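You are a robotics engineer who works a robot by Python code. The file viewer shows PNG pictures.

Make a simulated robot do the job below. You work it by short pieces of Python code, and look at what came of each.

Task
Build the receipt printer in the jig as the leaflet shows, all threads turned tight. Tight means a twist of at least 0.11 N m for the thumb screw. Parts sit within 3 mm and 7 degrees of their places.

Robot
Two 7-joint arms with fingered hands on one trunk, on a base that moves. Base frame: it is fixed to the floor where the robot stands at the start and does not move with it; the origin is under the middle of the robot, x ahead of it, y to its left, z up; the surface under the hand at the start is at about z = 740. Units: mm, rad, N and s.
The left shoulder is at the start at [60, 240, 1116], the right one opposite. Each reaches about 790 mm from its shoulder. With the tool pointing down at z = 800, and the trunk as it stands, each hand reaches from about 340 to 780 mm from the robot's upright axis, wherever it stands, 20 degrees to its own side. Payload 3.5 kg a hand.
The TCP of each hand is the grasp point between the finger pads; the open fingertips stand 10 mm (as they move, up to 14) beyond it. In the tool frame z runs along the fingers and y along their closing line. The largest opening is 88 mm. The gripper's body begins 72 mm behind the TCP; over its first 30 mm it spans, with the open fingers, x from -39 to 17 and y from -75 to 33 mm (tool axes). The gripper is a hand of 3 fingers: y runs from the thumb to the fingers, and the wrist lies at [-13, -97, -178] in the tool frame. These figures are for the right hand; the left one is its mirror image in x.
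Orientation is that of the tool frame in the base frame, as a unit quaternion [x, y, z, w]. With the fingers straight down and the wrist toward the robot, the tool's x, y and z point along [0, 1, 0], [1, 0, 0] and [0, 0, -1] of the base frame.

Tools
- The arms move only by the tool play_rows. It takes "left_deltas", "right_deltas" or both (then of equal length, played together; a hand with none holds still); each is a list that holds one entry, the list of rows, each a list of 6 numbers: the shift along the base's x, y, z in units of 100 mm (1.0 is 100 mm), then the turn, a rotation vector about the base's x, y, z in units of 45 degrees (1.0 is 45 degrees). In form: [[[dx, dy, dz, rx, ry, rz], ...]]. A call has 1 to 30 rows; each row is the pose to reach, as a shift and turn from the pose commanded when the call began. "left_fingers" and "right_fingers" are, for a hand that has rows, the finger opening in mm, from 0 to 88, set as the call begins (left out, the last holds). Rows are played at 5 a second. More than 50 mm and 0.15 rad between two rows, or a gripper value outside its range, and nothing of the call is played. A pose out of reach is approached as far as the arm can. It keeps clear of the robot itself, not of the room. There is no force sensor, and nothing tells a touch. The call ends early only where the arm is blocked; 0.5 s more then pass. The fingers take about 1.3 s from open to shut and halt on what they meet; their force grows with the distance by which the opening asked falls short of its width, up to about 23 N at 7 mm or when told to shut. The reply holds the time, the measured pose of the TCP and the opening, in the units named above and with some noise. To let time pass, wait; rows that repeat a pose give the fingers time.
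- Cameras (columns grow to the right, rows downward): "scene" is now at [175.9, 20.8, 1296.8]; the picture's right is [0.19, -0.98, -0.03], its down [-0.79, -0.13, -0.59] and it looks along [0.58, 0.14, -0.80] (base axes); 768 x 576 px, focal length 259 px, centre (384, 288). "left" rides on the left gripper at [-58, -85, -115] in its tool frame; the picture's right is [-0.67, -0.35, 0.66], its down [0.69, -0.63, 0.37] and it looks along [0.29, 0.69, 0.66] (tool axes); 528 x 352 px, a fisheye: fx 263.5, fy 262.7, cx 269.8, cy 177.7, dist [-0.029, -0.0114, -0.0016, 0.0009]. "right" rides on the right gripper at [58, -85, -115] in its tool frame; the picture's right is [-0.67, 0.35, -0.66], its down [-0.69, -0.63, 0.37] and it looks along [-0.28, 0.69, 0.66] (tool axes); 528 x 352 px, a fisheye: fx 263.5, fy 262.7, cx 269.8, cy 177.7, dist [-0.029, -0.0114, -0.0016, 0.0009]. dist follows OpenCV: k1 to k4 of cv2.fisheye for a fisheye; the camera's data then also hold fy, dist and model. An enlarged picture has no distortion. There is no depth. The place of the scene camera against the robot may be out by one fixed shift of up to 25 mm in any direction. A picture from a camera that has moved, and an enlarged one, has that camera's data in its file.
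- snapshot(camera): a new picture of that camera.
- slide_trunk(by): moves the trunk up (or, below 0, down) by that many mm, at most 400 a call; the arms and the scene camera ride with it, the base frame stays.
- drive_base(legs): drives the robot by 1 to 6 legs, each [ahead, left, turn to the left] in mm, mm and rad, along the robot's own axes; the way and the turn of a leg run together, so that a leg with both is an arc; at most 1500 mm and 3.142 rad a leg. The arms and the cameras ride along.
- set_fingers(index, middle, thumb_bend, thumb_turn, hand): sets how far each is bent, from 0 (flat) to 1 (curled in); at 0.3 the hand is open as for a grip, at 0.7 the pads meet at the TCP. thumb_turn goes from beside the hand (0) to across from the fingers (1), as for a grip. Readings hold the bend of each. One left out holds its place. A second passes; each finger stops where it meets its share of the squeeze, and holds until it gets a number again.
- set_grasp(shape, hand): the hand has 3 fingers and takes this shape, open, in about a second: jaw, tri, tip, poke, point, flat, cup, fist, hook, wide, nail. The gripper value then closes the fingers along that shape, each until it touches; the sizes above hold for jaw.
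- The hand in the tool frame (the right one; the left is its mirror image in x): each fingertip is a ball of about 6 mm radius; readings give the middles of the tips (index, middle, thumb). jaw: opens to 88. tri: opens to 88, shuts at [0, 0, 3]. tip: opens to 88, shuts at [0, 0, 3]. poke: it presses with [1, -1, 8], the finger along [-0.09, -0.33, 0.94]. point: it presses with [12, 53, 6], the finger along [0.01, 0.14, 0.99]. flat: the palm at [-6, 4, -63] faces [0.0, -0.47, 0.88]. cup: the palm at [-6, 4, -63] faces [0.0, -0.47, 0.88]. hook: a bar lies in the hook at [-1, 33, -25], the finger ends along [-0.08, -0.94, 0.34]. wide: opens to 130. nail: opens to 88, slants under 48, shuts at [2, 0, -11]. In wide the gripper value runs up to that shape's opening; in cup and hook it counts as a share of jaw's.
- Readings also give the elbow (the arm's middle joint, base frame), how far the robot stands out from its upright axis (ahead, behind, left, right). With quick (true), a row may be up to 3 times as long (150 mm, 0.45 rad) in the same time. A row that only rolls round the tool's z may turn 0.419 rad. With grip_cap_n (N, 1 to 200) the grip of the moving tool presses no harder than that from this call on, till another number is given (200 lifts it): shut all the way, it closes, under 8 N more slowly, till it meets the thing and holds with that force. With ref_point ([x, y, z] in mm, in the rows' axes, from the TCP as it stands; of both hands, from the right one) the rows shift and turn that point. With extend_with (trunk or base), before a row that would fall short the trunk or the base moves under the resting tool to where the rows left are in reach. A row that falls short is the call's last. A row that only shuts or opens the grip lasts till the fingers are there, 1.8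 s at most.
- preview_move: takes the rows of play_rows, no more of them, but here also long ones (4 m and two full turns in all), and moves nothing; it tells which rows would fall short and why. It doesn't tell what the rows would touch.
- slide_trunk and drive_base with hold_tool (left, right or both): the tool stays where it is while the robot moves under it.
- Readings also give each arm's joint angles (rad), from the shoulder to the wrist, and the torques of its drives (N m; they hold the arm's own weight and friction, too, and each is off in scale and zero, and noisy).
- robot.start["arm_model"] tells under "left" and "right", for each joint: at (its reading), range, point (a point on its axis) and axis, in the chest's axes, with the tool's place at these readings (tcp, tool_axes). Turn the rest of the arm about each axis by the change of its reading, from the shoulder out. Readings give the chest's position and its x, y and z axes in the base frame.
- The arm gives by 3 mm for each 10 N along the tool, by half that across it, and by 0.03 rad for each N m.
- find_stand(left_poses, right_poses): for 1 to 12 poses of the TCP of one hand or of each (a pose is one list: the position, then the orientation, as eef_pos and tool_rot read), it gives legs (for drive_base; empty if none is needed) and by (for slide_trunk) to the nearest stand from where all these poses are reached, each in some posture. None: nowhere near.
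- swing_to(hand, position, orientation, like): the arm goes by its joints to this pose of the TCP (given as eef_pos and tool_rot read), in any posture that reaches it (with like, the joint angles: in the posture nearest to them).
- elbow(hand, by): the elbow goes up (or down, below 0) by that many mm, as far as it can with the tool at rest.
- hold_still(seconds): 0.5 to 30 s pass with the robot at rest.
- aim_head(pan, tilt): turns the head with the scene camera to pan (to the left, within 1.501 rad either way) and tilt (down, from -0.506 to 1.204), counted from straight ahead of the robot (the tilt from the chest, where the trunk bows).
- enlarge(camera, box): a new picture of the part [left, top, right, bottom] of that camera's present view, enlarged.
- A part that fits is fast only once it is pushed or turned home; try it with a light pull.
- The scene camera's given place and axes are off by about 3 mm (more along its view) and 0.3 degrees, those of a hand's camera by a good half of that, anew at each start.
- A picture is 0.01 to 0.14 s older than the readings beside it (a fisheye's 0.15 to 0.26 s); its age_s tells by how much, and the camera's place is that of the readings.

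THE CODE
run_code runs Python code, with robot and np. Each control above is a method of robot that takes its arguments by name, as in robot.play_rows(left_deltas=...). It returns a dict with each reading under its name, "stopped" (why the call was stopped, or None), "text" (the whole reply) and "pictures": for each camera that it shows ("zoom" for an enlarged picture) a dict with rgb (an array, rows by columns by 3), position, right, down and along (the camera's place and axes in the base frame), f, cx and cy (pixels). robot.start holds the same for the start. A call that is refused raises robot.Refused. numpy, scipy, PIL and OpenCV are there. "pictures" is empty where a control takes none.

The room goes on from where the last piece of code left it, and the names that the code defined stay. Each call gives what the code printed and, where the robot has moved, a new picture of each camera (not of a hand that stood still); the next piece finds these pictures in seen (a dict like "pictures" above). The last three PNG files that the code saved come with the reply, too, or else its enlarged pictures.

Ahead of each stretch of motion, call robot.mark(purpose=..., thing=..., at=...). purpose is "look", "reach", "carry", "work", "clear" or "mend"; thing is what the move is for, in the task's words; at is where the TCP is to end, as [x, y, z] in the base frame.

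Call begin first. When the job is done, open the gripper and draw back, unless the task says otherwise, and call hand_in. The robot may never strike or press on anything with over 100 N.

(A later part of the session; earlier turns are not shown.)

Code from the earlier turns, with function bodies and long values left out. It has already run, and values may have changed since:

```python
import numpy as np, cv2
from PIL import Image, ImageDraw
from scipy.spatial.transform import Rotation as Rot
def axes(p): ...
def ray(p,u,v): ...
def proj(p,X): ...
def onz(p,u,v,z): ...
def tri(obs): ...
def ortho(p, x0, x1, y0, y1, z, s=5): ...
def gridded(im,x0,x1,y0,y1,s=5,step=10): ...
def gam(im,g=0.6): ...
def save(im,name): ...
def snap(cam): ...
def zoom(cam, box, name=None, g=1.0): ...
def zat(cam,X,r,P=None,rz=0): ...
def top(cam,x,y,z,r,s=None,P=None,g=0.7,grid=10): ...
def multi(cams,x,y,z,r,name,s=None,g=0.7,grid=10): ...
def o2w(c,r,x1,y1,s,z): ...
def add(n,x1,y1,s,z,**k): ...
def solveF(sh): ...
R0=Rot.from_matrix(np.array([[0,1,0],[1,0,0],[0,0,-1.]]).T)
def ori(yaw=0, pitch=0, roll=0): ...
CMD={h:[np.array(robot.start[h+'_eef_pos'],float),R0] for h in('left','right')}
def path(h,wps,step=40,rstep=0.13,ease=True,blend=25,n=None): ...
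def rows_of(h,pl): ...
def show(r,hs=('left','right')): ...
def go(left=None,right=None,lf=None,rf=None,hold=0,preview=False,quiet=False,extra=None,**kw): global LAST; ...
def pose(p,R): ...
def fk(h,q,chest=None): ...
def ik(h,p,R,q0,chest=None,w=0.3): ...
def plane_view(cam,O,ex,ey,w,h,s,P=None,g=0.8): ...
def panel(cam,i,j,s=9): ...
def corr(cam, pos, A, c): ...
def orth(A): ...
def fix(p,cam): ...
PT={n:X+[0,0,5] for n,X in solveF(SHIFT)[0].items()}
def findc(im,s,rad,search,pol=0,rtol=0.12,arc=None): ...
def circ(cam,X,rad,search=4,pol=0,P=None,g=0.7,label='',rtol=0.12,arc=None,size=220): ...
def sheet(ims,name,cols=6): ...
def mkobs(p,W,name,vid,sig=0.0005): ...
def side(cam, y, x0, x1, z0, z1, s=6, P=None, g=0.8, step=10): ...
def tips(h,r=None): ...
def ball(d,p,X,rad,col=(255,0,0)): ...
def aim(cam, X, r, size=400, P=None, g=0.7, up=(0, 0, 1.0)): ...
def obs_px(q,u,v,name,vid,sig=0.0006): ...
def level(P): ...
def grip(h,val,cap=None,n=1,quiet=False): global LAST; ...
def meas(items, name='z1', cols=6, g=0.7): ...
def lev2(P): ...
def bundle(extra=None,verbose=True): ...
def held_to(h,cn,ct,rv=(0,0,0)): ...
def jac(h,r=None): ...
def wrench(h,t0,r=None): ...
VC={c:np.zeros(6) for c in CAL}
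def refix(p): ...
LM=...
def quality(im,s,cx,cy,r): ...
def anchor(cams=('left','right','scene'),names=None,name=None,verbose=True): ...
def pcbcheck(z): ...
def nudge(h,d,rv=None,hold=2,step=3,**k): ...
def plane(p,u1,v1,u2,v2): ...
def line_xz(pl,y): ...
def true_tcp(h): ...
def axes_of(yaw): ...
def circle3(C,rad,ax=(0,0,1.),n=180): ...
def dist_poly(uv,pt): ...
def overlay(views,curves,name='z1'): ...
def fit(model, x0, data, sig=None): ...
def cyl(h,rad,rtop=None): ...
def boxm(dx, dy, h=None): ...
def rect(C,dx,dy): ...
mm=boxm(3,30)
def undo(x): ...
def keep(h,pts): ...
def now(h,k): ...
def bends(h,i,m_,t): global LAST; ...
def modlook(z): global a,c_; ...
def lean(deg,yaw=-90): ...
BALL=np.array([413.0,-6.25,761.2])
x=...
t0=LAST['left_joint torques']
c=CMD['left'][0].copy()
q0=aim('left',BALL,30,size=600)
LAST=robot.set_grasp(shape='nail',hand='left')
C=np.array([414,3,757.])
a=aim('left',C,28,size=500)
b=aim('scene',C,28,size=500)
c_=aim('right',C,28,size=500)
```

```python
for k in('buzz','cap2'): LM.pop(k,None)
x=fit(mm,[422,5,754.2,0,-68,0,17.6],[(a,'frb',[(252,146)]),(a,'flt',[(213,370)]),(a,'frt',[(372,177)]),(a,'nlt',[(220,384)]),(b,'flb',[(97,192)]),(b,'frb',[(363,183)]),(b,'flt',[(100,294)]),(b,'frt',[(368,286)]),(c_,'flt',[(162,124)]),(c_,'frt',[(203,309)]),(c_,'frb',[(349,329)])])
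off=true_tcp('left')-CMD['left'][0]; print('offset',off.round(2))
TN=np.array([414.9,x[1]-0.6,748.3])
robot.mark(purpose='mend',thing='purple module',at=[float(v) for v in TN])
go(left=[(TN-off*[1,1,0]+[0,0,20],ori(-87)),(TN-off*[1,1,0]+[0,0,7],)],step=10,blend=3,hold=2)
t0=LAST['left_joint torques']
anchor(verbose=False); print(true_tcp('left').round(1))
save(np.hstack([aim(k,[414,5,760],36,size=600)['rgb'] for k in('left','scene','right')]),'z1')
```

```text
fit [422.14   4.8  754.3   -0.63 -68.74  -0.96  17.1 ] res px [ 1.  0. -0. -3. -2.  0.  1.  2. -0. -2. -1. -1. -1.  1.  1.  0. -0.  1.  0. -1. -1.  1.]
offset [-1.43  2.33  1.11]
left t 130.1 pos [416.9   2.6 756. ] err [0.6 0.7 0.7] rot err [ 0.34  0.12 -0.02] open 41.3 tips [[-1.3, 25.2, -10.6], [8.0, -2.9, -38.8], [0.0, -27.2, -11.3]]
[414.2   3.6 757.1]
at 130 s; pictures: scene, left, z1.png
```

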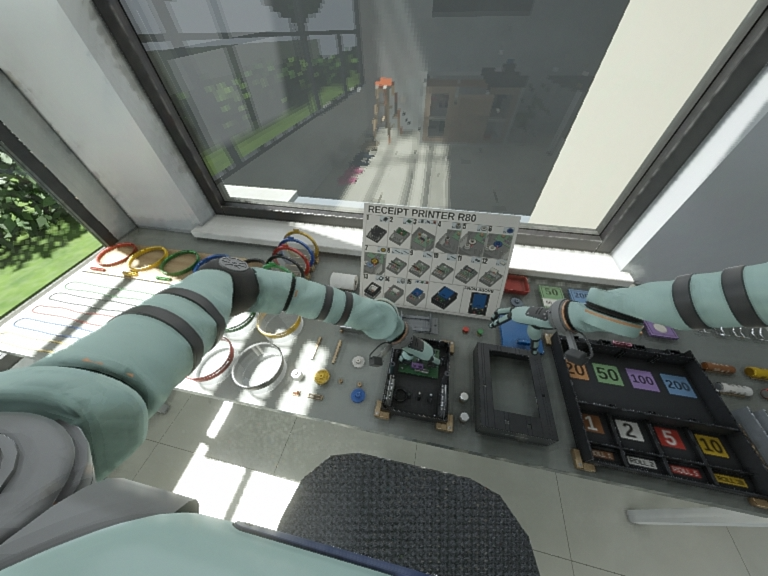

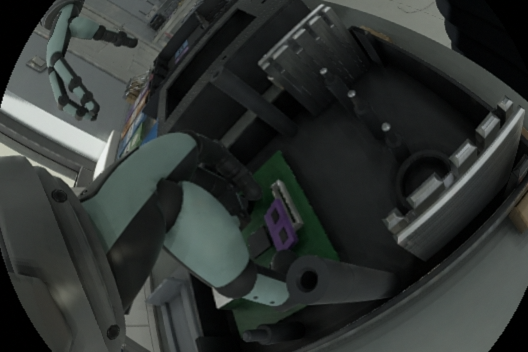

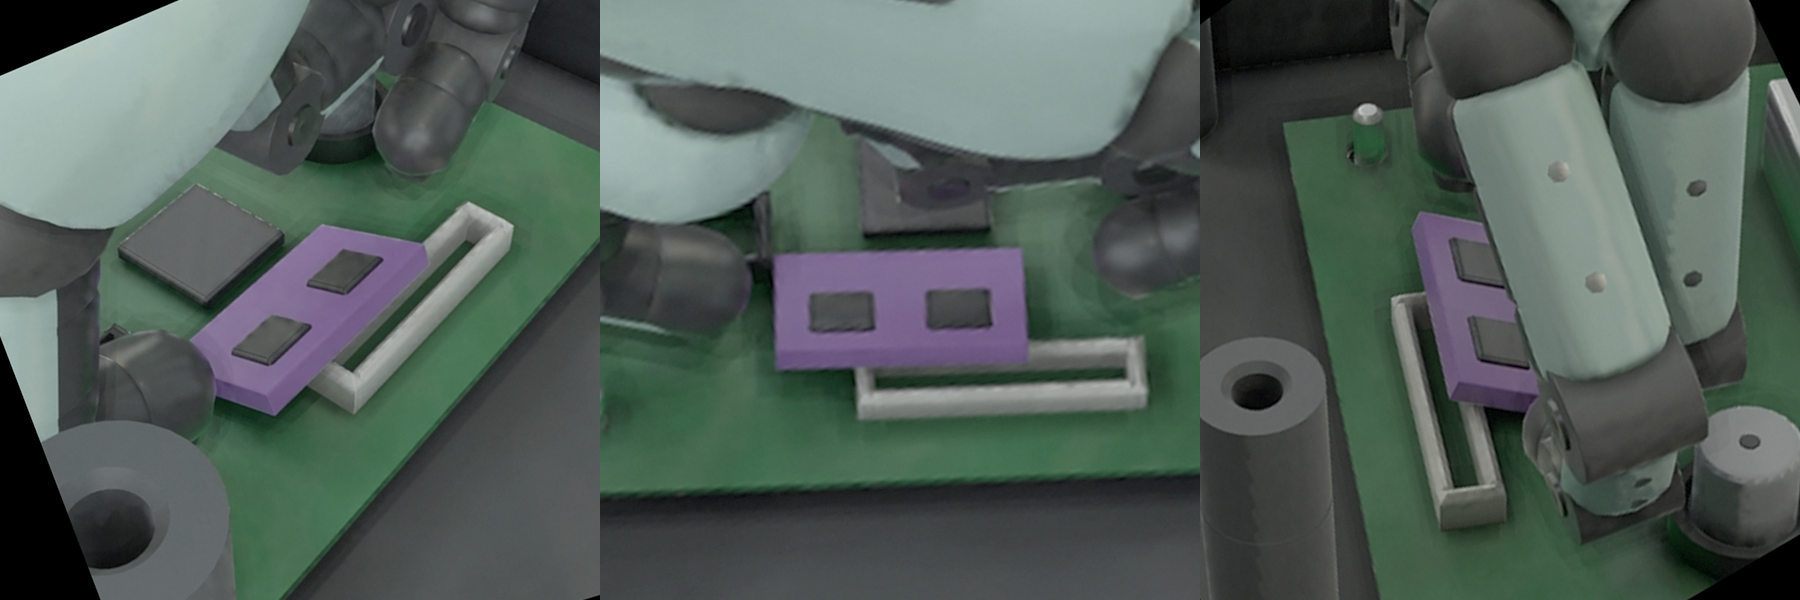

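```python
c=CMD['left'][0].copy()
r=go(left=[(c+[-0.3,2.0,-2.5],),(c+[-0.3,2.0,-8.0],)],step=2.5,blend=1,hold=2); w=wrench('left',t0); print(w)
anchor(verbose=False); print(true_tcp('left').round(1))
save(np.hstack([aim(k,[414,5,758],36,size=600)['rgb'] for k in('left','scene','right')]),'z1')
```

```text
left t 131.8 pos [415.8   4.6 748.1] err [-0.2  0.7  0.8] rot err [0.11 0.12 0.21] open 40.9 tips [[-1.3, 25.2, -10.6], [8.0, -2.9, -38.8], [0.0, -27.2, -11.3]]
(array([-1.29, -0.35,  5.85,  0.54, -0.68,  0.59]), array([1.1, 0.1, 4.5]))
[414.1   5.2 747.9]
at 132 s; pictures: scene, left, z1.png
```

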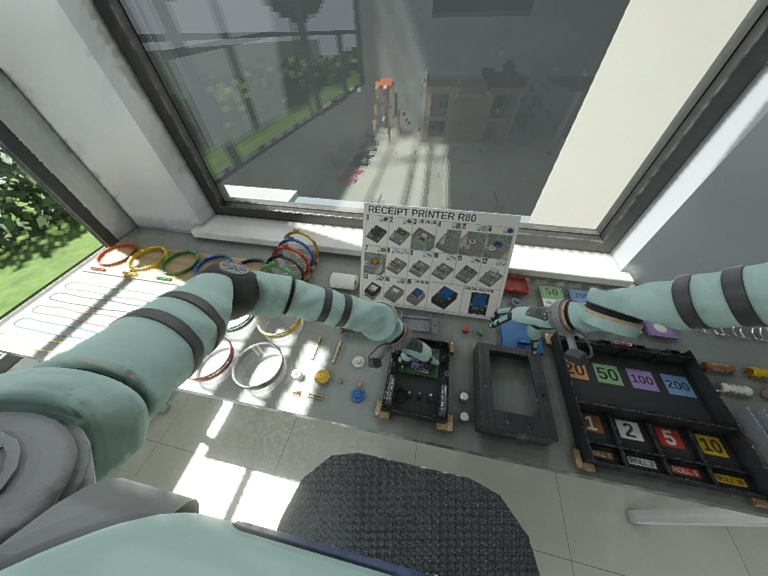

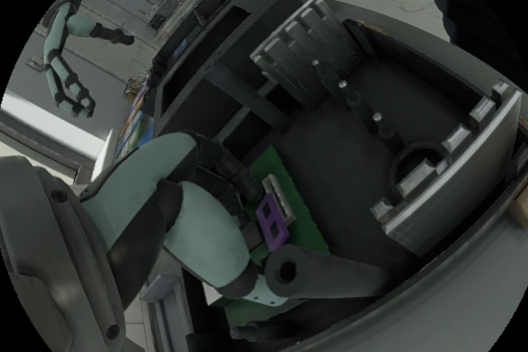

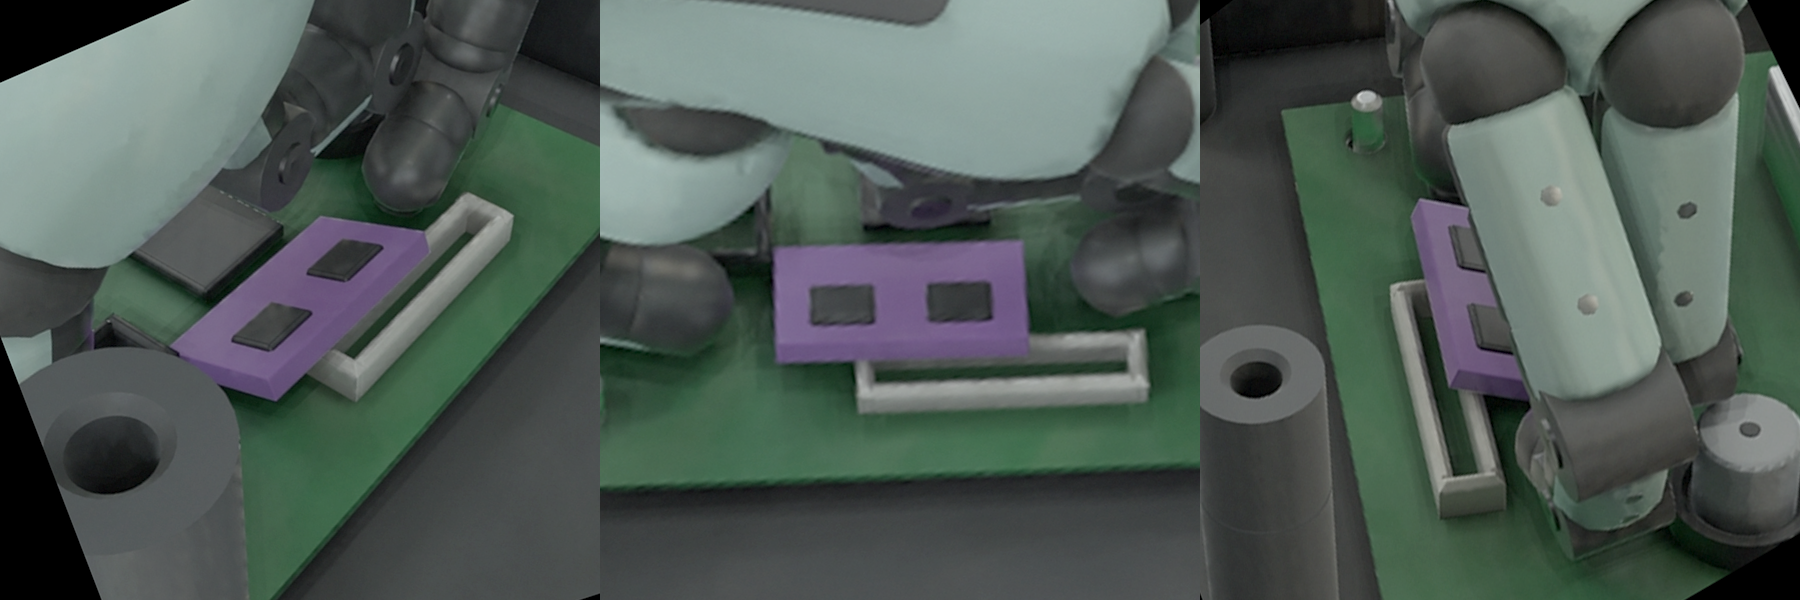

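```python
c=CMD['left'][0].copy()
r=go(left=[(c+[0,0,0.6],)],n=1,hold=4,lf=0,extra=dict(grip_cap_n=5)); print(wrench('left',t0))
q0=aim('scene',[414,5,758],36,size=600)
r=go(left=[(c+[0,0,16],)],n=2,ease=False,hold=2)
anchor(verbose=False)
save(np.hstack([q0['rgb']]+[aim(k,[414,5,772],36,size=600)['rgb'] for k in('left','scene')]),'z1')
```

```text
left t 133.3 pos [416.    4.2 747.6] err [-0.   0.3 -0.3] rot err [0.23 0.12 0.21] open 26.3 tips [[-1.9, 18.1, -10.8], [7.2, -3.6, -42.9], [-0.3, -20.2, -11.3]]
(array([-3.06,  1.76,  5.21,  0.01, -0.96,  0.71]), array([ 0.9, -0.3,  3. ]))
left t 134.3 pos [416.6   2.6 762.7] err [ 0.6 -1.3 -0.6] rot err [ 0.34  0.12 -0.02] open 25.3 tips [[-2.1, 17.2, -10.4], [6.6, -2.7, -47.8], [-0.3, -20.2, -11.3]]
at 134 s; pictures: scene, left, z1.png
```

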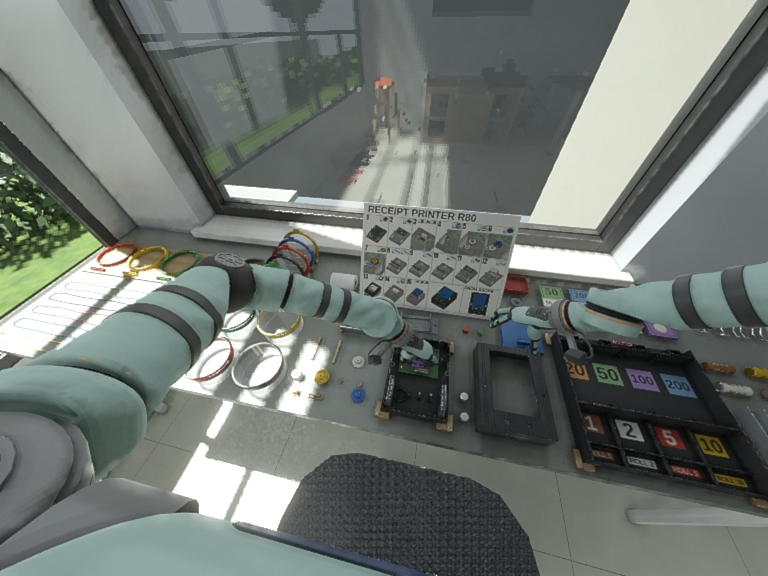

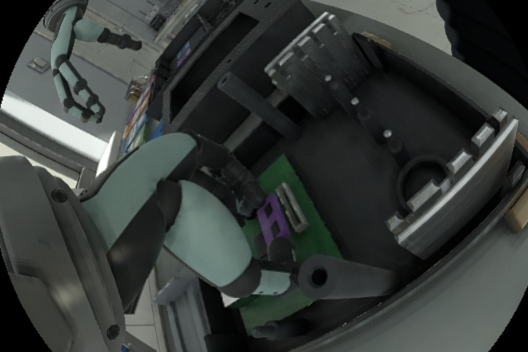

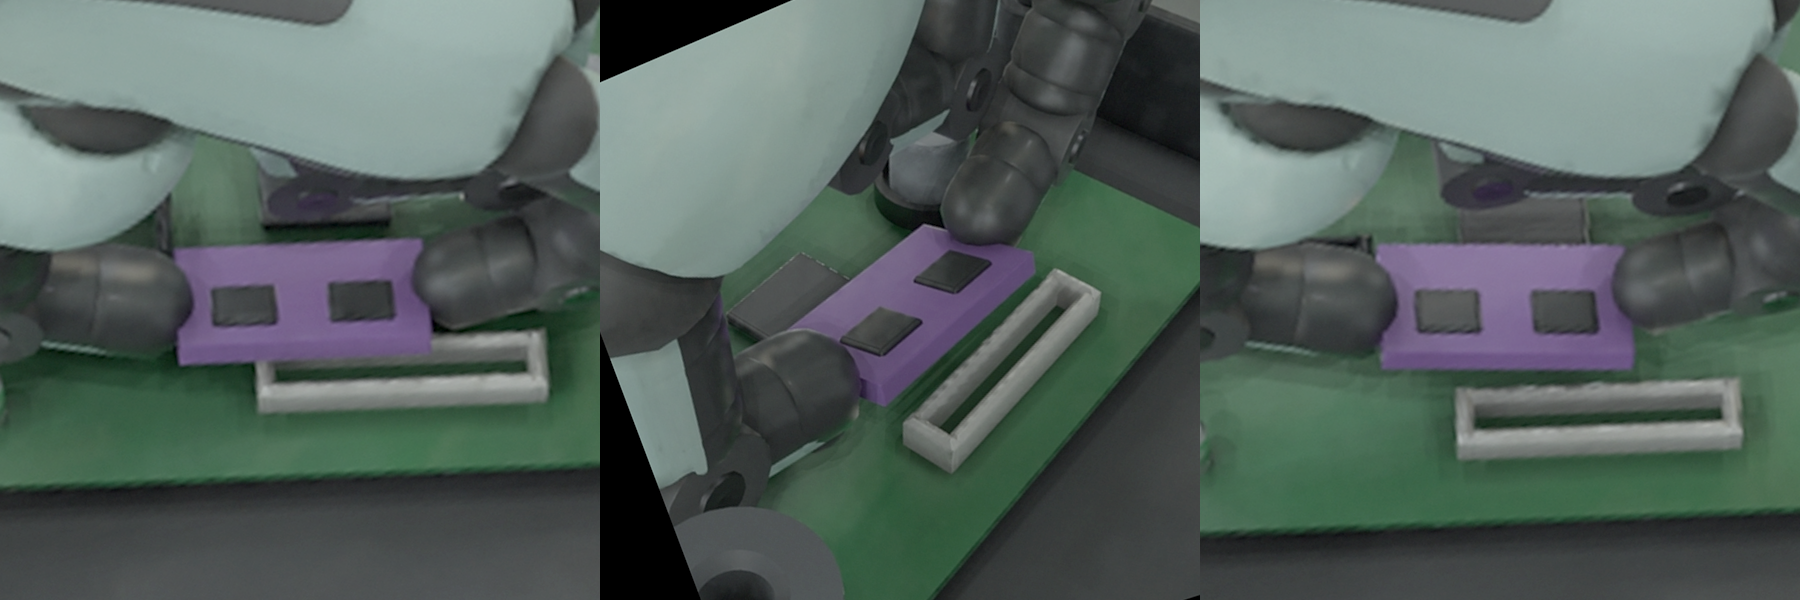

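```python
a=aim('left',[414,5,772],36,size=600); b=aim('scene',[414,5,772],36,size=600)
x=fit(mm,[422,4,770,0,-68,0,17.5],[(a,'frb',[(325,225)]),(a,'frt',[(433,252)]),(a,'nrt',[(436,272)]),(a,'flt',[(283,387)]),(a,'nlt',[(282,404)]),(b,'flb',[(176,245)]),(b,'frb',[(422,245)]),(b,'flt',[(181,352)]),(b,'frt',[(433,352)]),(b,'nlt',[(184,368)]),(b,'nrt',[(433,369)])],sig=np.array([9,9,9,9,20,9,.2]))
Rm=Rot.from_rotvec(np.radians(x[3:6])); cen=x[:3]+Rm.apply([0,0,8.75]); print(cen)
dR=np.degrees((Rot.from_euler('y',-90,degrees=True)*Rm.inv()).as_rotvec()); print(dR)
PL_=PT['postL']; p,R=held_to('left',cen,PL_+[0,0,1.5+6],dR)
robot.mark(purpose='mend',thing='purple module',at=[float(v) for v in p])
c=CMD['left'][0].copy()
go(left=[(c+[0,0,50],),(p+[20,-35,22],R),(p+[0,0,14],),(p,)],step=20,rstep=0.08,blend=8,hold=3)
anchor()
vs=[aim(k,PL_+[0,0,5],30,size=600) for k in('left','scene','right')]
xt=np.r_[PL_+[8.75,0,7.5],0,-90,0,17.5]
overlay(vs,[(mm(xt)['wire'],'red'),(circle3(PL_,6),'yellow')])
```

```text
fit [421.95   4.65 768.26   3.56 -73.76  -3.63  17.45] res px [-3. -1. -1. -2. -1. -1. -4. -4.  2.  1.  0. -0.  1.  1.  2.  1.  1.  2. -3.  1. -1.  1. -0.  0. -0.  1. -1. -1. -0.]
[413.54816839   4.55364479 770.69657073]
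[ -4.75478579 -16.19051138   0.04250492]
left t 137.4 pos [384.5  63.9 820.2] err [-0.   1.3  0.4] rot err [0.2  0.09 0.23] open 0.0 tips [[-3.4, 2.5, -9.7], [7.1, -2.4, -42.1], [-2.2, -6.0, -11.3]]
left anchors ['blue'] corr [ 1.14 -1.46 -0.52] [ 0.2  0.5 -0.5] res [0.05]
right anchors ['postR', 'nailBR', 'nailFL', 'nailFR', 'crR', 'white', 'screwA', 'screwB'] corr [-0.61 -0.9  -0.06] [-2.1  0.4  0.3] res [0.08 0.05 0.04 0.04 0.04 0.07 0.01 0.26]
scene anchors ['postR', 'nailBR', 'nailFL', 'nailFR', 'crR', 'white', 'blue', 'screwA', 'screwB'] corr [-0.08  0.2  -0.07] [ 0.2 -0.1 -0.2] res [0.03 0.14 0.03 0.11 0.13 0.03 0.06 0.02 0.05]
at 137 s; pictures: scene, left, z1.png
```

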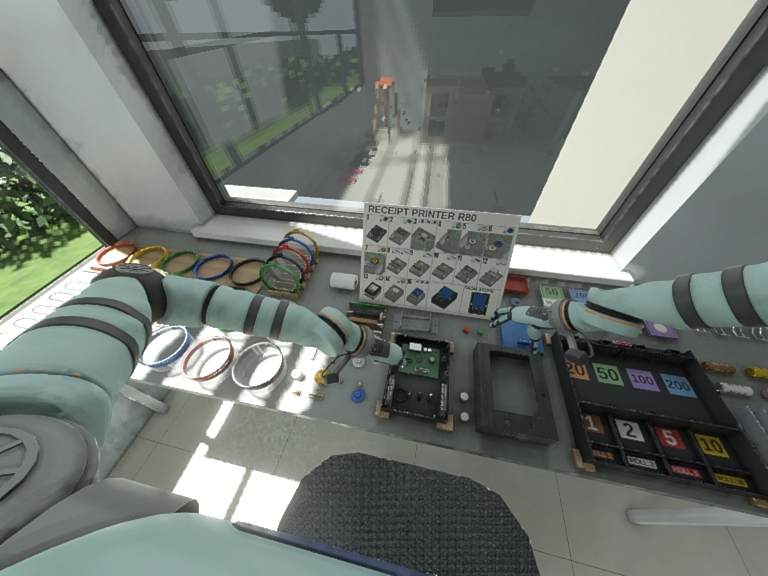

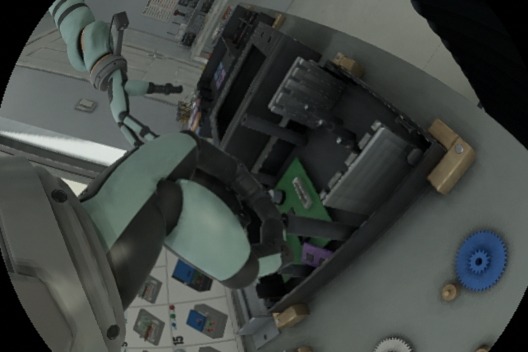

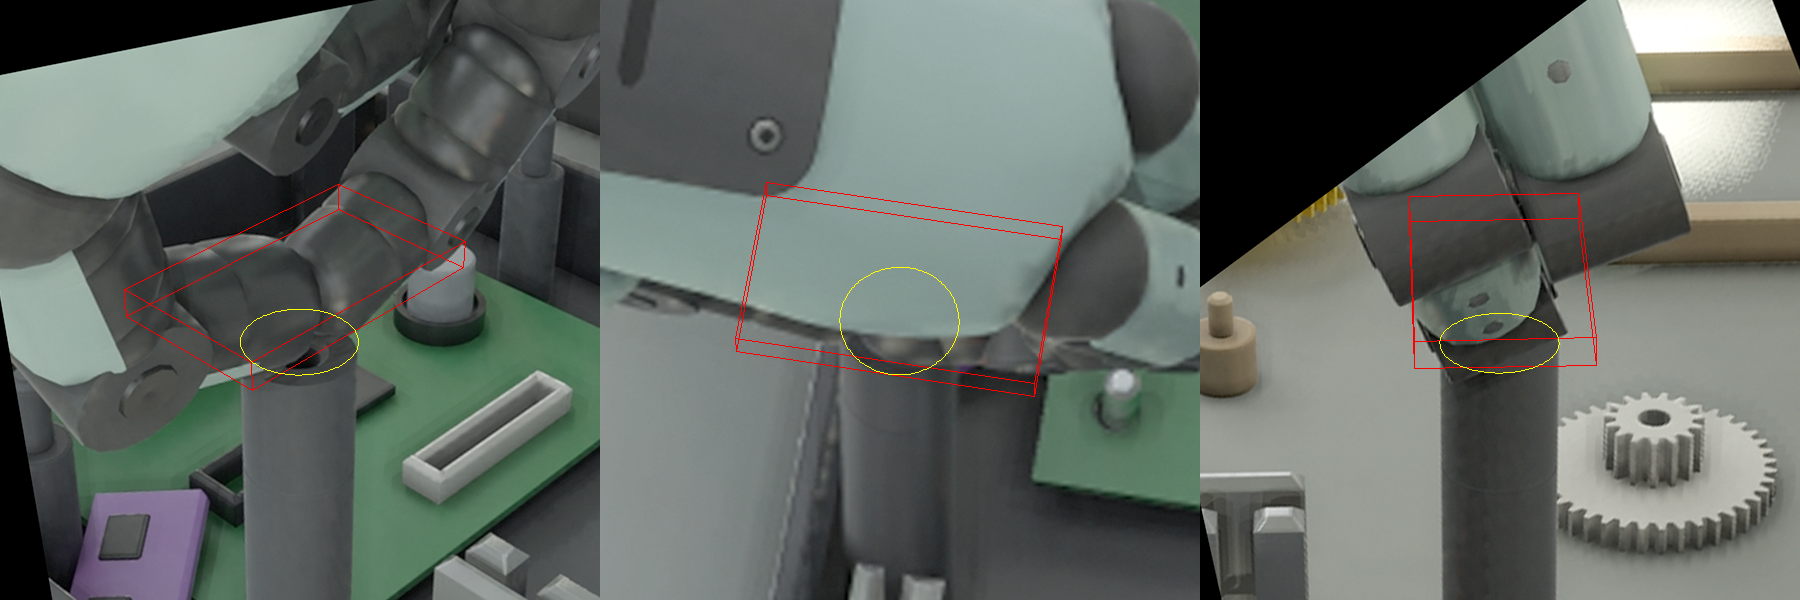

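```python
C=np.array([415,52,755.])
vs=[aim(k,C,32,size=600,g=0.6) for k in('left','scene','right')]
save(np.hstack([q['rgb'] for q in vs]),'z1')
```

```text
at 137 s; pictures: z1.png
```

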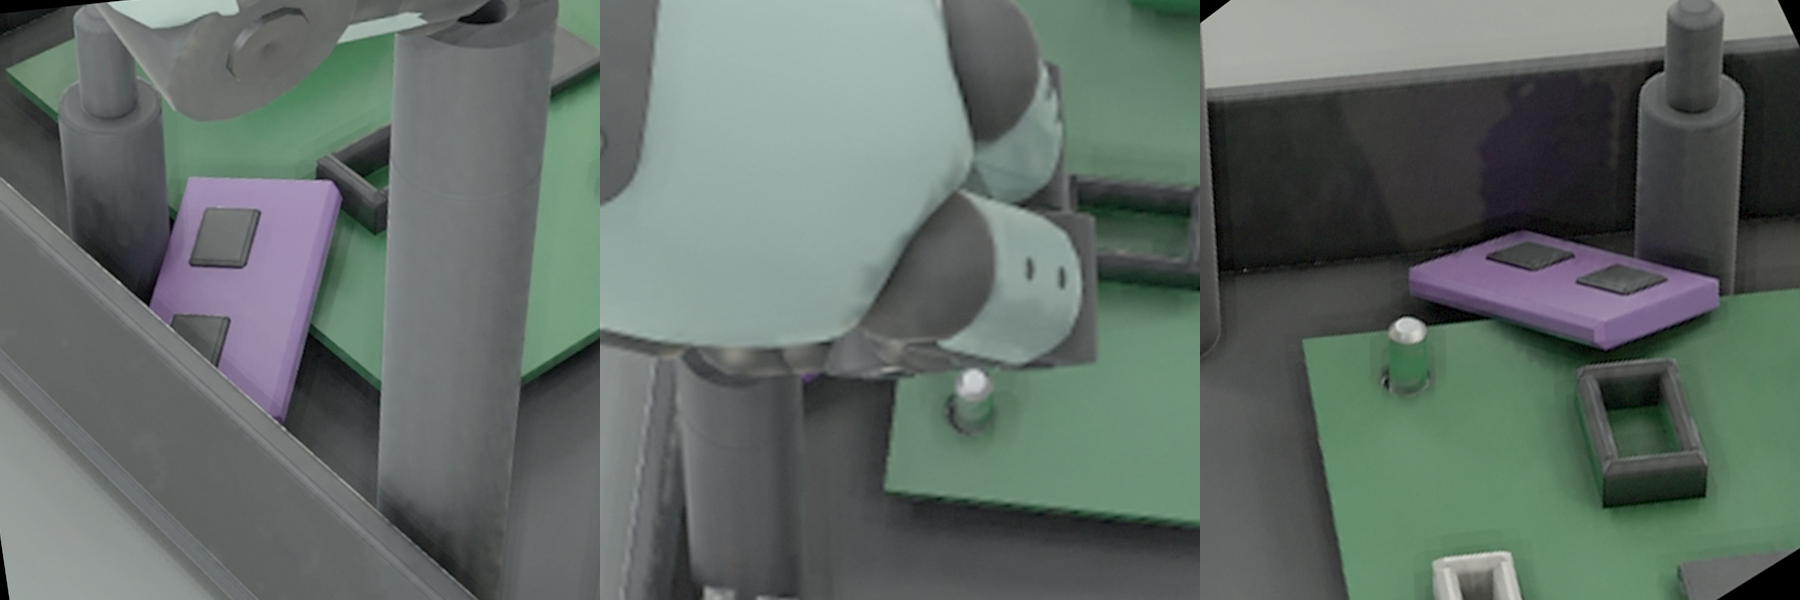

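```python
a,b,c_=vs
n0=np.array([0,0.3,0.95]); u0=np.array([0.8,0.55,-0.17]); u0-=n0*(u0@n0)/(n0@n0); u0/=np.linalg.norm(u0); n0/=np.linalg.norm(n0)
r0=np.degrees(Rot.from_matrix(np.array([n0,np.cross(u0,n0),u0]).T).as_rotvec())
x=fit(mm,np.r_[412,52,753,r0,17.5],[(a,'flt',[(189,177)]),(a,'flb',[(332,182)]),(a,'nlb',[(342,197)]),(a,'fb',[(280,400)]),(c_,'frb',[(210,268)]),(c_,'frt',[(322,231)]),(c_,'flt',[(518,280)]),(c_,'flb',[(396,322)]),(c_,'nrb',[(210,295)]),(c_,'nlb',[(403,348)]),(c_,'nlt',[(519,305)])],sig=np.array([19,19,19,50,50,50,.2]))
M=mm(x); print({k:M[k].round(1).tolist() for k in('flt','frt','flb','frb','nlt','nrt','nlb','nrb')}); Rm=Rot.from_rotvec(np.radians(x[3:6])); print('n,l,u',Rm.as_matrix().T.round(2))
overlay(vs,[(M['wire'],'red')])
save(np.hstack([side('right',72.5,380,460,735,790,s=9,g=0.5,step=5),side('right',59.4,400,460,735,790,s=9,g=0.5,step=5)]),'z2')
```

```text
fit [ 415.01   51.46  754.18 -120.31  -56.33 -107.57   17.53] res px [ -2.  -3.  -0.  -2.  -3.  -2. -10.  -3.   1.   1.  -0.  -3.   0.   2.   1.  -1.   0.  -4.   2.  -3.   2.   0.  -0.   0.  -0.  -0.  -0.   0.]
{'flt': [437.9, 49.6, 756.6], 'frt': [421.1, 72.8, 747.5], 'flb': [423.4, 40.4, 760.1], 'frb': [406.6, 63.6, 751.1], 'nlt': [437.9, 48.5, 753.8], 'nrt': [421.1, 71.7, 744.7], 'nlb': [423.4, 39.3, 757.3], 'nrb': [406.6, 62.5, 748.3]}
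n,l,u [[-0.    0.36  0.93]
 [ 0.56 -0.77  0.3 ]
 [ 0.83  0.52 -0.2 ]]
at 137 s; pictures: z1.png, z2.png
```

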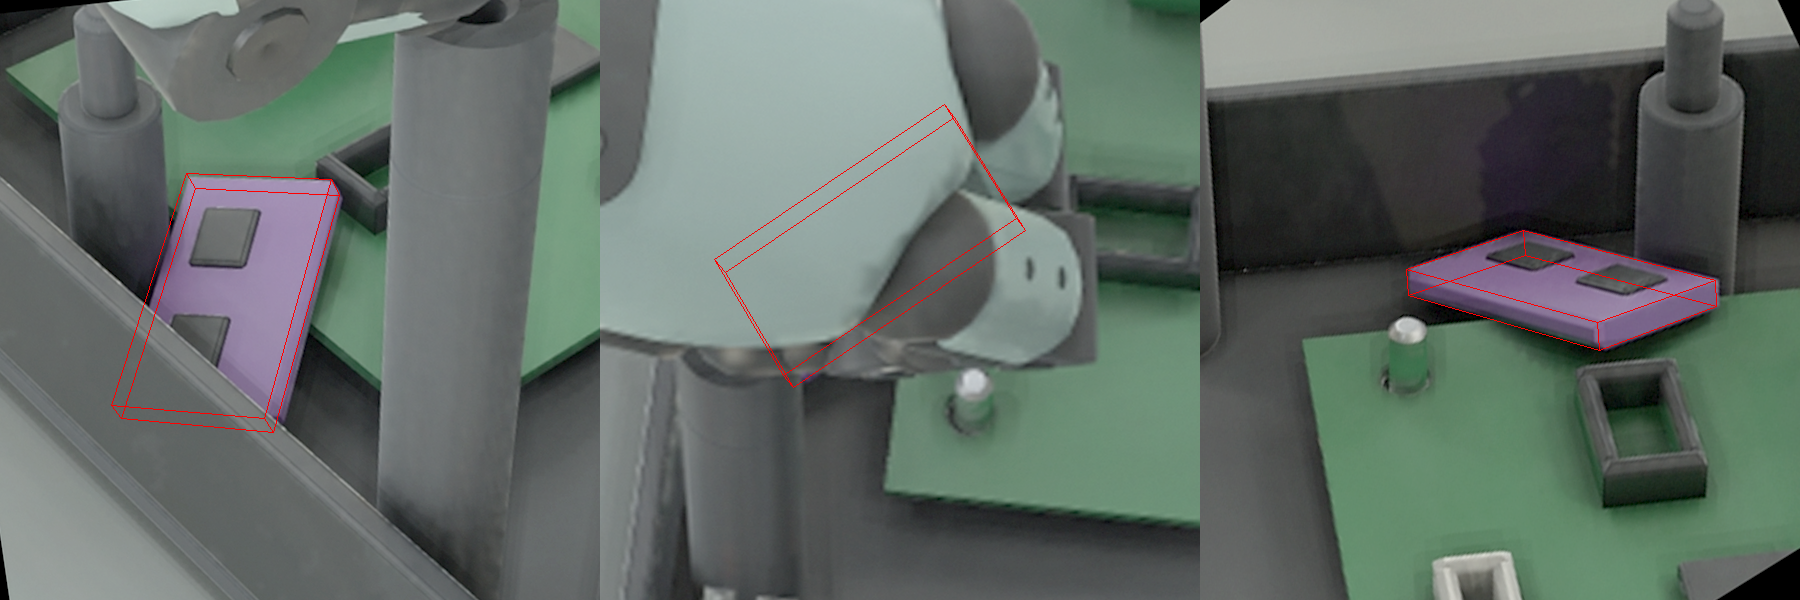

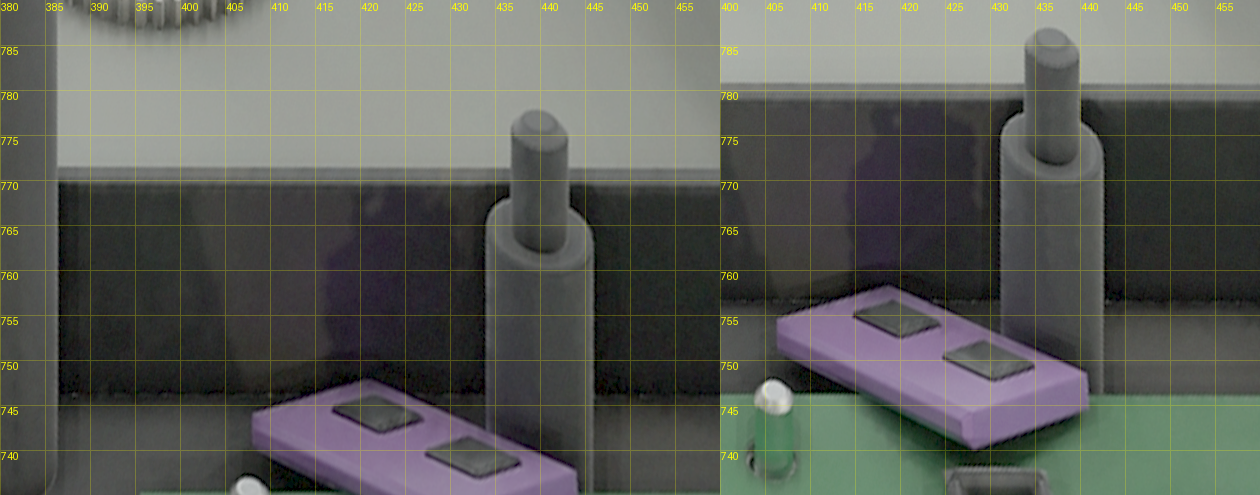

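```python
XM=x.copy()
robot.mark(purpose='mend',thing='purple module',at=[422,57,785])
c=CMD['left'][0].copy()
go(left=[(c+[0,0,16],),([420,55,835],ori(-100)),([422,56,812],)],step=20,rstep=0.1,blend=6,lf=20)
LAST=robot.set_grasp(shape='poke',hand='left'); show(LAST,['left'])
go(left=[([422,56,786],)],step=12,hold=2)
anchor()
T=np.array(LAST['left_eef_pos']); off=true_tcp('left')-T; print(off.round(2))
vs=[aim(k,[422,54,772],45,size=600,g=0.6) for k in('left','scene','right')]
ims=[]
for q in vs:
    I=Image.fromarray(q['rgb']); d=ImageDraw.Draw(I)
    ball(d,q,tips('left')[0]+off,5.5); d.line([tuple(u) for u in proj(q,mm(XM)['wire'])],fill='yellow')
    ims.append(np.array(I))
save(np.hstack(ims),'z1'); print(tips('left')+off)
```

```text
left t 139.3 pos [422.   56.5 811.3] err [ 0.   0.5 -0.7] rot err [-0.22  0.13  0.13] open 18.8 tips [[-2.6, 15.4, -9.9], [7.0, -2.6, -39.1], [-2.5, -15.4, -10.7]]
left t 140.9 pos [422.1  56.5 811.4] err [ 0.1  0.5 -0.6] rot err [-0.11  0.01  0.13] open 0.3 tips [[-0.9, 3.7, 2.4], [7.5, -3.6, -35.0], [-10.3, 2.0, -31.7]]
left t 142.3 pos [422.   57.6 784.7] err [ 0.   1.6 -1.3] rot err [-0.11  0.01  0.13] open 0.3 tips [[-1.9, -0.3, 1.5], [7.9, -3.2, -38.9], [-4.9, -2.8, -34.1]]
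left anchors ['postL', 'white', 'blue'] corr [ 0.49 -2.25  0.4 ] [ 0.4  0.2 -4.1] res [0.14 0.11 0.07]
right anchors ['postL', 'postR', 'nailBR', 'nailFL', 'nailFR', 'crR', 'white', 'screwA', 'screwB'] corr [-0.58 -0.79  0.17] [-1.7 -0.   0.5] res [0.47 0.07 0.11 0.04 0.09 0.07 0.04 0.03 0.3 ]
scene anchors ['postL', 'postR', 'nailBR', 'nailFL', 'nailFR', 'crR', 'white', 'blue', 'screwA', 'screwB'] corr [ 0.33 -0.09 -0.12] [-0.1 -0.5  0.1] res [0.49 0.07 0.08 0.07 0.18 0.17 0.05 0.06 0.02 0.09]
[-2.14 -1.18  0.17]
[[418.03805484  57.03892808 783.36588745]
 [428.19705758  58.29668068 823.761713  ]
 [415.51711525  60.08711607 818.96031698]]
at 142 s; pictures: scene, left, z1.png
```

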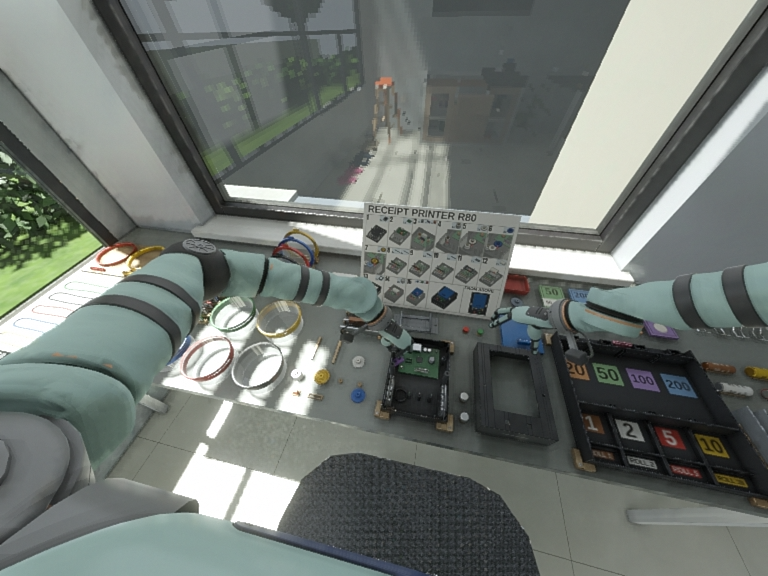

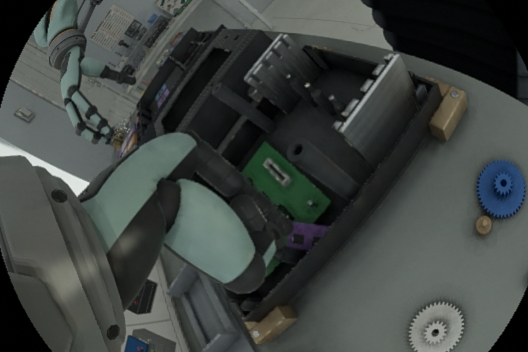

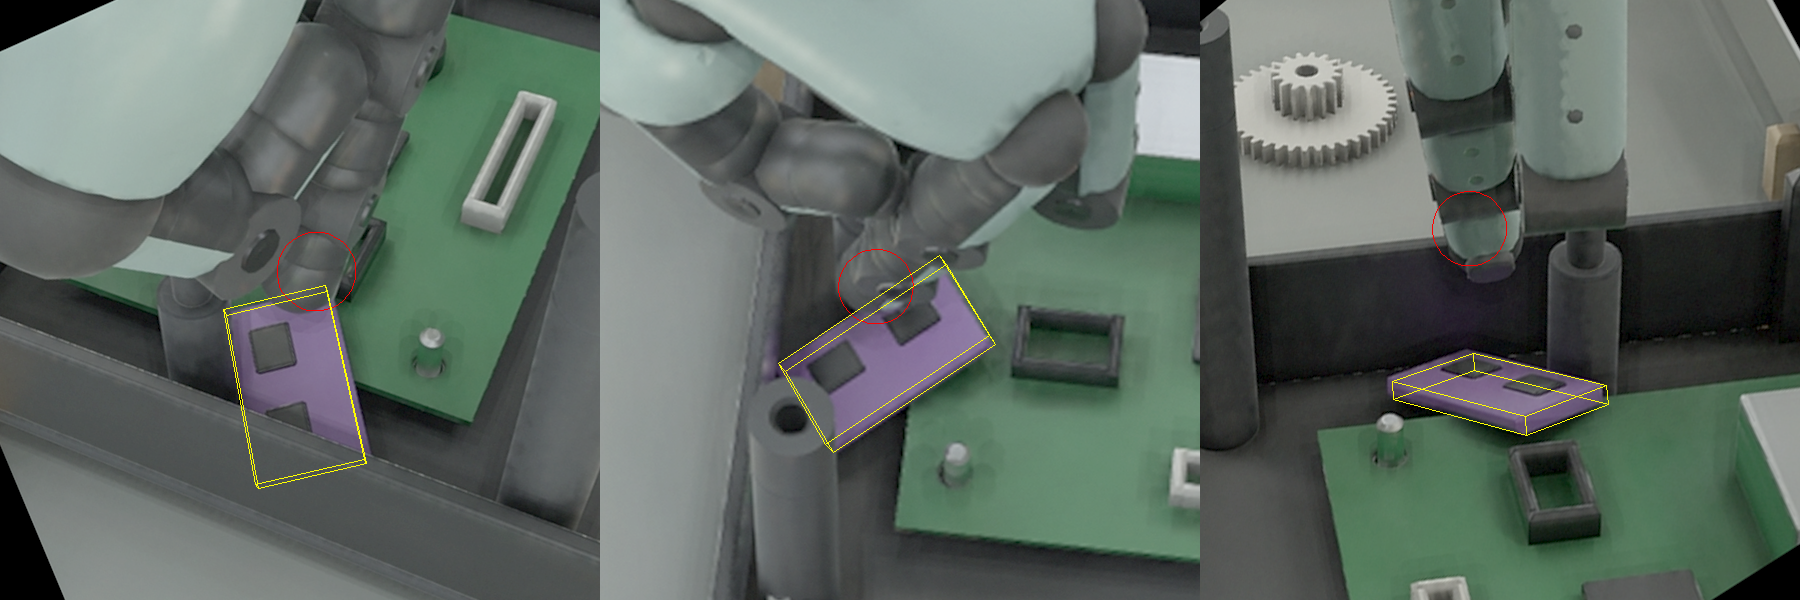

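```python
def tilt(yaw,deg): return Rot.from_euler('z',yaw,degrees=True)*Rot.from_euler('y',-deg,degrees=True)*R0   # deg>0: the hand leans toward its thumb side
for y in(50,65):
    go(left=[([420,50,825],ori(-60)),([420,45,830],ori(0)),([420,50,815],tilt(y,15)),([422,57,762],),([426,28,768],)],preview=True,rstep=0.14)
anchor(('right','scene'),names=[n for n in LM if not n.startswith('post')])
o,raw=meas([('postL',PT['postL'],6,0,['right','scene'],2),('postR',PT['postR'],6,0,['right','scene'],2)]); print(PT['postL'],PT['postR'])
```

```text
23 every row is in reach
left fingertips at the last pose, as now bent (base frame): [[427.0, 27.0, 766.0], [411.0, 23.0, 805.0], [422.0, 16.0, 800.0]]
24 left hand would fall short: row 24 (row 24: the arm would meet the robot's body; short by 10.0 mm and 0.0 rad; another posture of the arm reaches the last pose; with extend_with the robot looks for a place from which the rows are in reach)
left fingertips at the last pose, as now bent (base frame): [[428.0, 28.0, 766.0], [413.0, 20.0, 805.0], [425.0, 15.0, 800.0]]
right anchors ['nailBR', 'nailFL', 'nailFR', 'crR', 'white', 'screwA', 'screwB'] corr [-0.64 -0.82  0.07] [-1.6  0.2  0.3] res [0.07 0.03 0.05 0.02 0.09 0.01 0.28]
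scene anchors ['nailBR', 'nailFL', 'nailFR', 'crR', 'white', 'blue', 'screwA', 'screwB'] corr [-0.04  0.22 -0.07] [ 0.2 -0.1 -0.2] res [0.11 0.03 0.12 0.13 0.03 0.08 0.02 0.06]
postL tri [379.4   64.15 818.27] [0.03, 0.03] | at z 818.3 r(379.43 64.10 r6.00) s(379.35 64.14 r6.00)
postR tri [379.64 -61.92 818.2 ] [0.02, 0.02] | at z 818.3 r(379.65 -62.04 r6.00) s(379.56 -61.90 r5.98)
[379.93879552  63.87841206 818.31421856] [379.64934285 -62.0858474  818.34256129]
at 142 s; pictures: scene, z1.png
```

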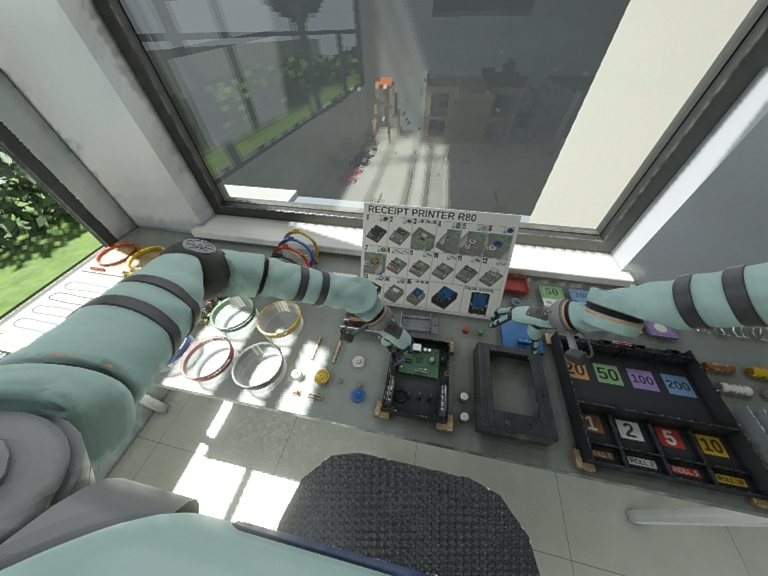

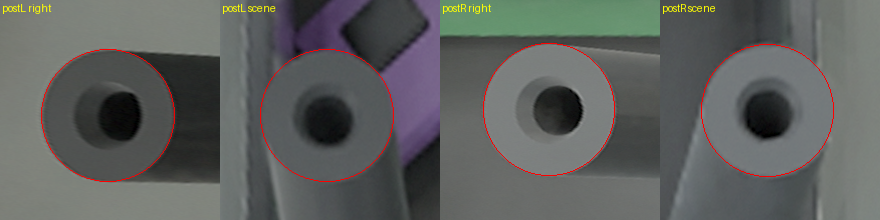

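```python
PT['postL']=o['postL'].copy(); PT['postR']=o['postR'].copy()
RD=tilt(50,15); tp=np.array([-1.5,0,1.8]); B0=np.array([422.2,58.3,758.6]); TP=B0-RD.apply(tp)
robot.mark(purpose='mend',thing='purple module',at=[float(v) for v in TP])
go(left=[([420,50,820],ori(-70)),([420,45,828],ori(0)),([420,50,812],RD),(TP+[0,-2,20],),(TP+[0,0,9],)],rstep=0.14,step=20,blend=8,hold=3)
anchor()
T=np.array(LAST['left_eef_pos']); off=true_tcp('left')-T; print(off.round(2))
def ballviews(C,r=35,name='z1'):
    global vs
    vs=[aim(k,C,r,size=600,g=0.6) for k in('left','scene','right')]; ims=[]
    for q in vs:
        I=Image.fromarray(q['rgb']); d=ImageDraw.Draw(I); ball(d,q,tips('left')[0]+off,5.5); ims.append(np.array(I))
    save(np.hstack(ims),name); print((tips('left')+off).round(1))
ballviews([422,54,762])
```

```text
left t 148.2 pos [420.4  58.9 770.5] err [-0.4 -0.   1.2] rot err [0.05 0.04 0.14] open 0.3 tips [[-1.7, -1.7, 2.3], [7.9, -3.2, -38.9], [-4.9, -2.8, -34.1]]
left anchors ['crR'] corr [-0.25 -0.34  0.05] [ 0.2 -0.2 -0.2] res [0.02]
right anchors ['postR', 'nailBR', 'nailFL', 'crR', 'screwA', 'screwB'] corr [-0.37  0.37  0.84] [ 0.5 -0.1 -0.7] res [0.09 0.04 0.01 0.03 0.01 0.04]
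scene anchors ['postL', 'nailBR', 'nailFR', 'crR', 'white', 'screwB'] corr [-0.07  0.14 -0.19] [ 0.1 -0.1 -0.2] res [0.02 0.13 0.11 0.14 0.07 0.07]
[0.22 0.18 0.35]
[[421.3  57.2 768.2]
 [406.2  54.  807.6]
 [417.   47.1 803.1]]
at 148 s; pictures: scene, left, z1.png
```

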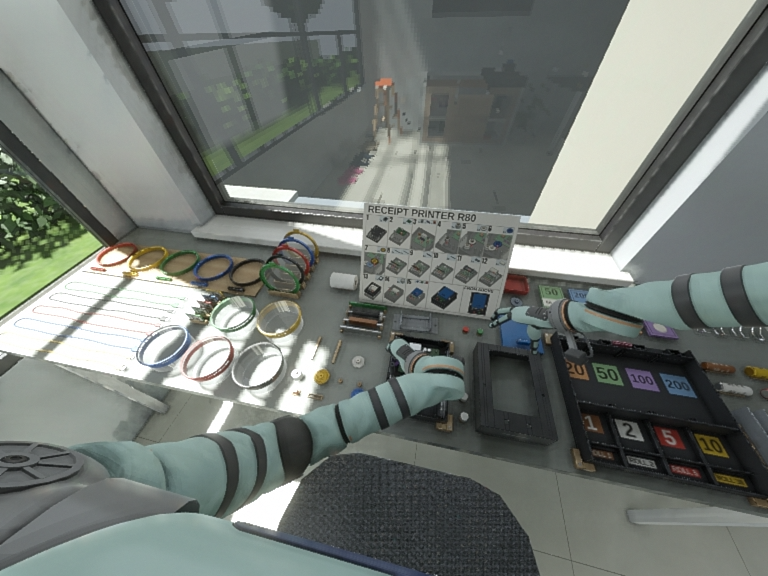

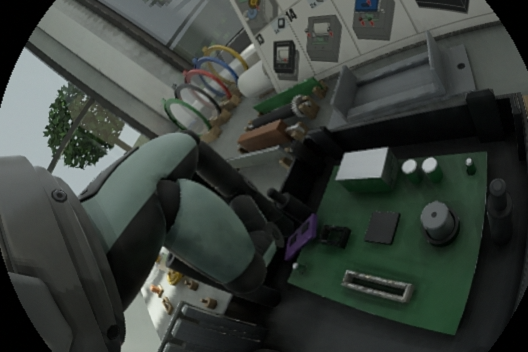

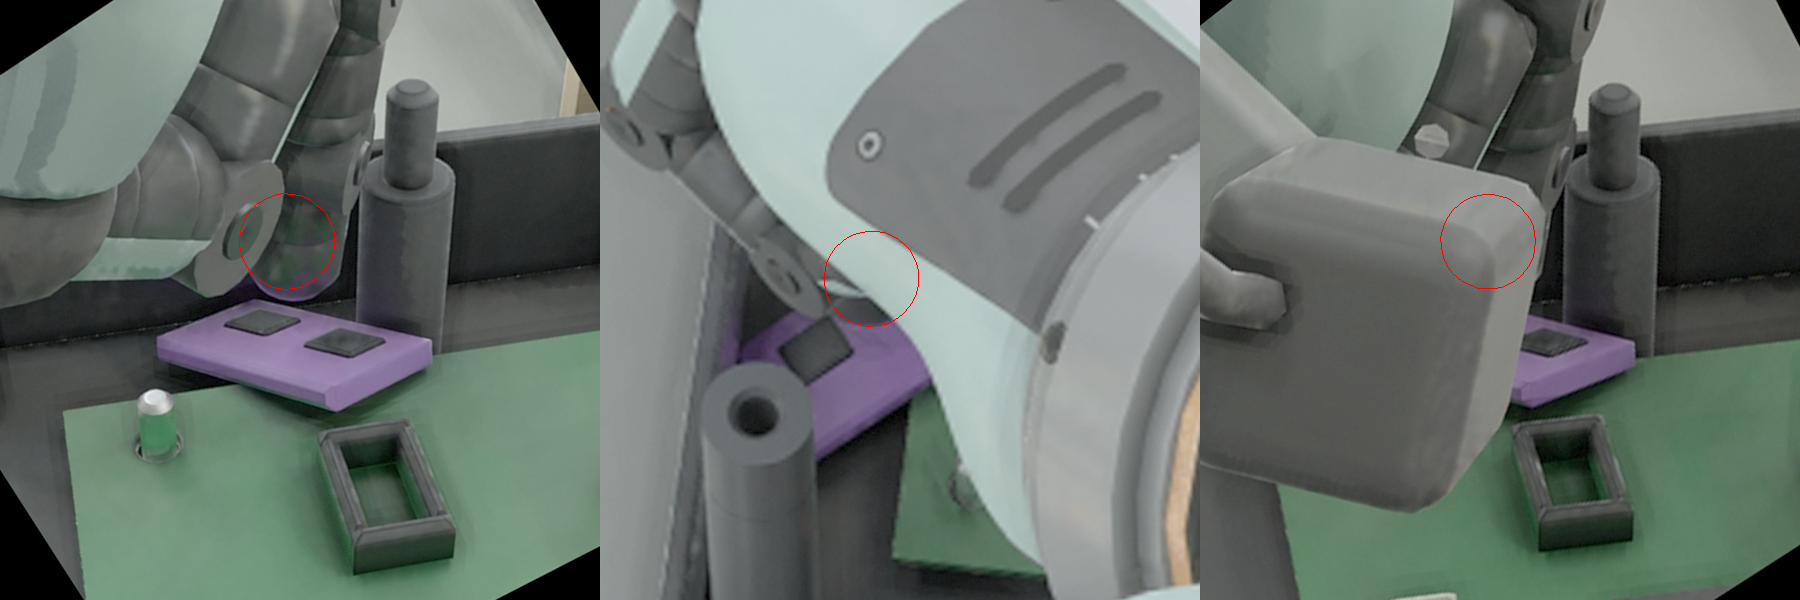

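```python
c=CMD['left'][0].copy(); t0=LAST['left_joint torques']
r=go(left=[(c+[-0.3,1.5,-9.3],)],step=3,hold=1); w=wrench('left',t0); print(w)
q0=aim('left',[422,48,758],30,size=600,g=0.6)
if 1.0<w[1][2]<8:
    c=CMD['left'][0].copy()
    r=go(left=[(c+[0.5,-4.5,1.6],),(c+[1.2,-10,3.3],)],step=2,blend=0,ease=False,hold=2); print(wrench('left',t0))
save(np.hstack([q0['rgb']]+[aim(k,[422,48,758],30,size=600,g=0.6)['rgb'] for k in('left','right')]),'z1')
```

```text
left t 149.9 pos [420.8  59.7 761. ] err [ 0.3 -0.7  1. ] rot err [0.05 0.04 0.14] open 0.3 tips [[-1.7, 0.7, 2.6], [7.9, -3.2, -38.9], [-4.9, -2.8, -34.1]]
(array([-3.73,  3.15,  7.64, -0.86, -0.02, -0.6 ]), array([-1.5, -0.8,  5. ]))
left t 152.0 pos [421.1  50.6 762.3] err [-0.6  0.2 -1. ] rot err [0.23 0.2  0.28] open 0.3 tips [[-1.7, 2.3, 3.4], [7.9, -3.2, -38.9], [-4.9, -2.8, -34.1]]
(array([-0.71,  2.97,  3.59, -0.29, -0.06, -0.28]), array([0.1, 1.6, 2.9]))
at 152 s; pictures: scene, left, z1.png
```

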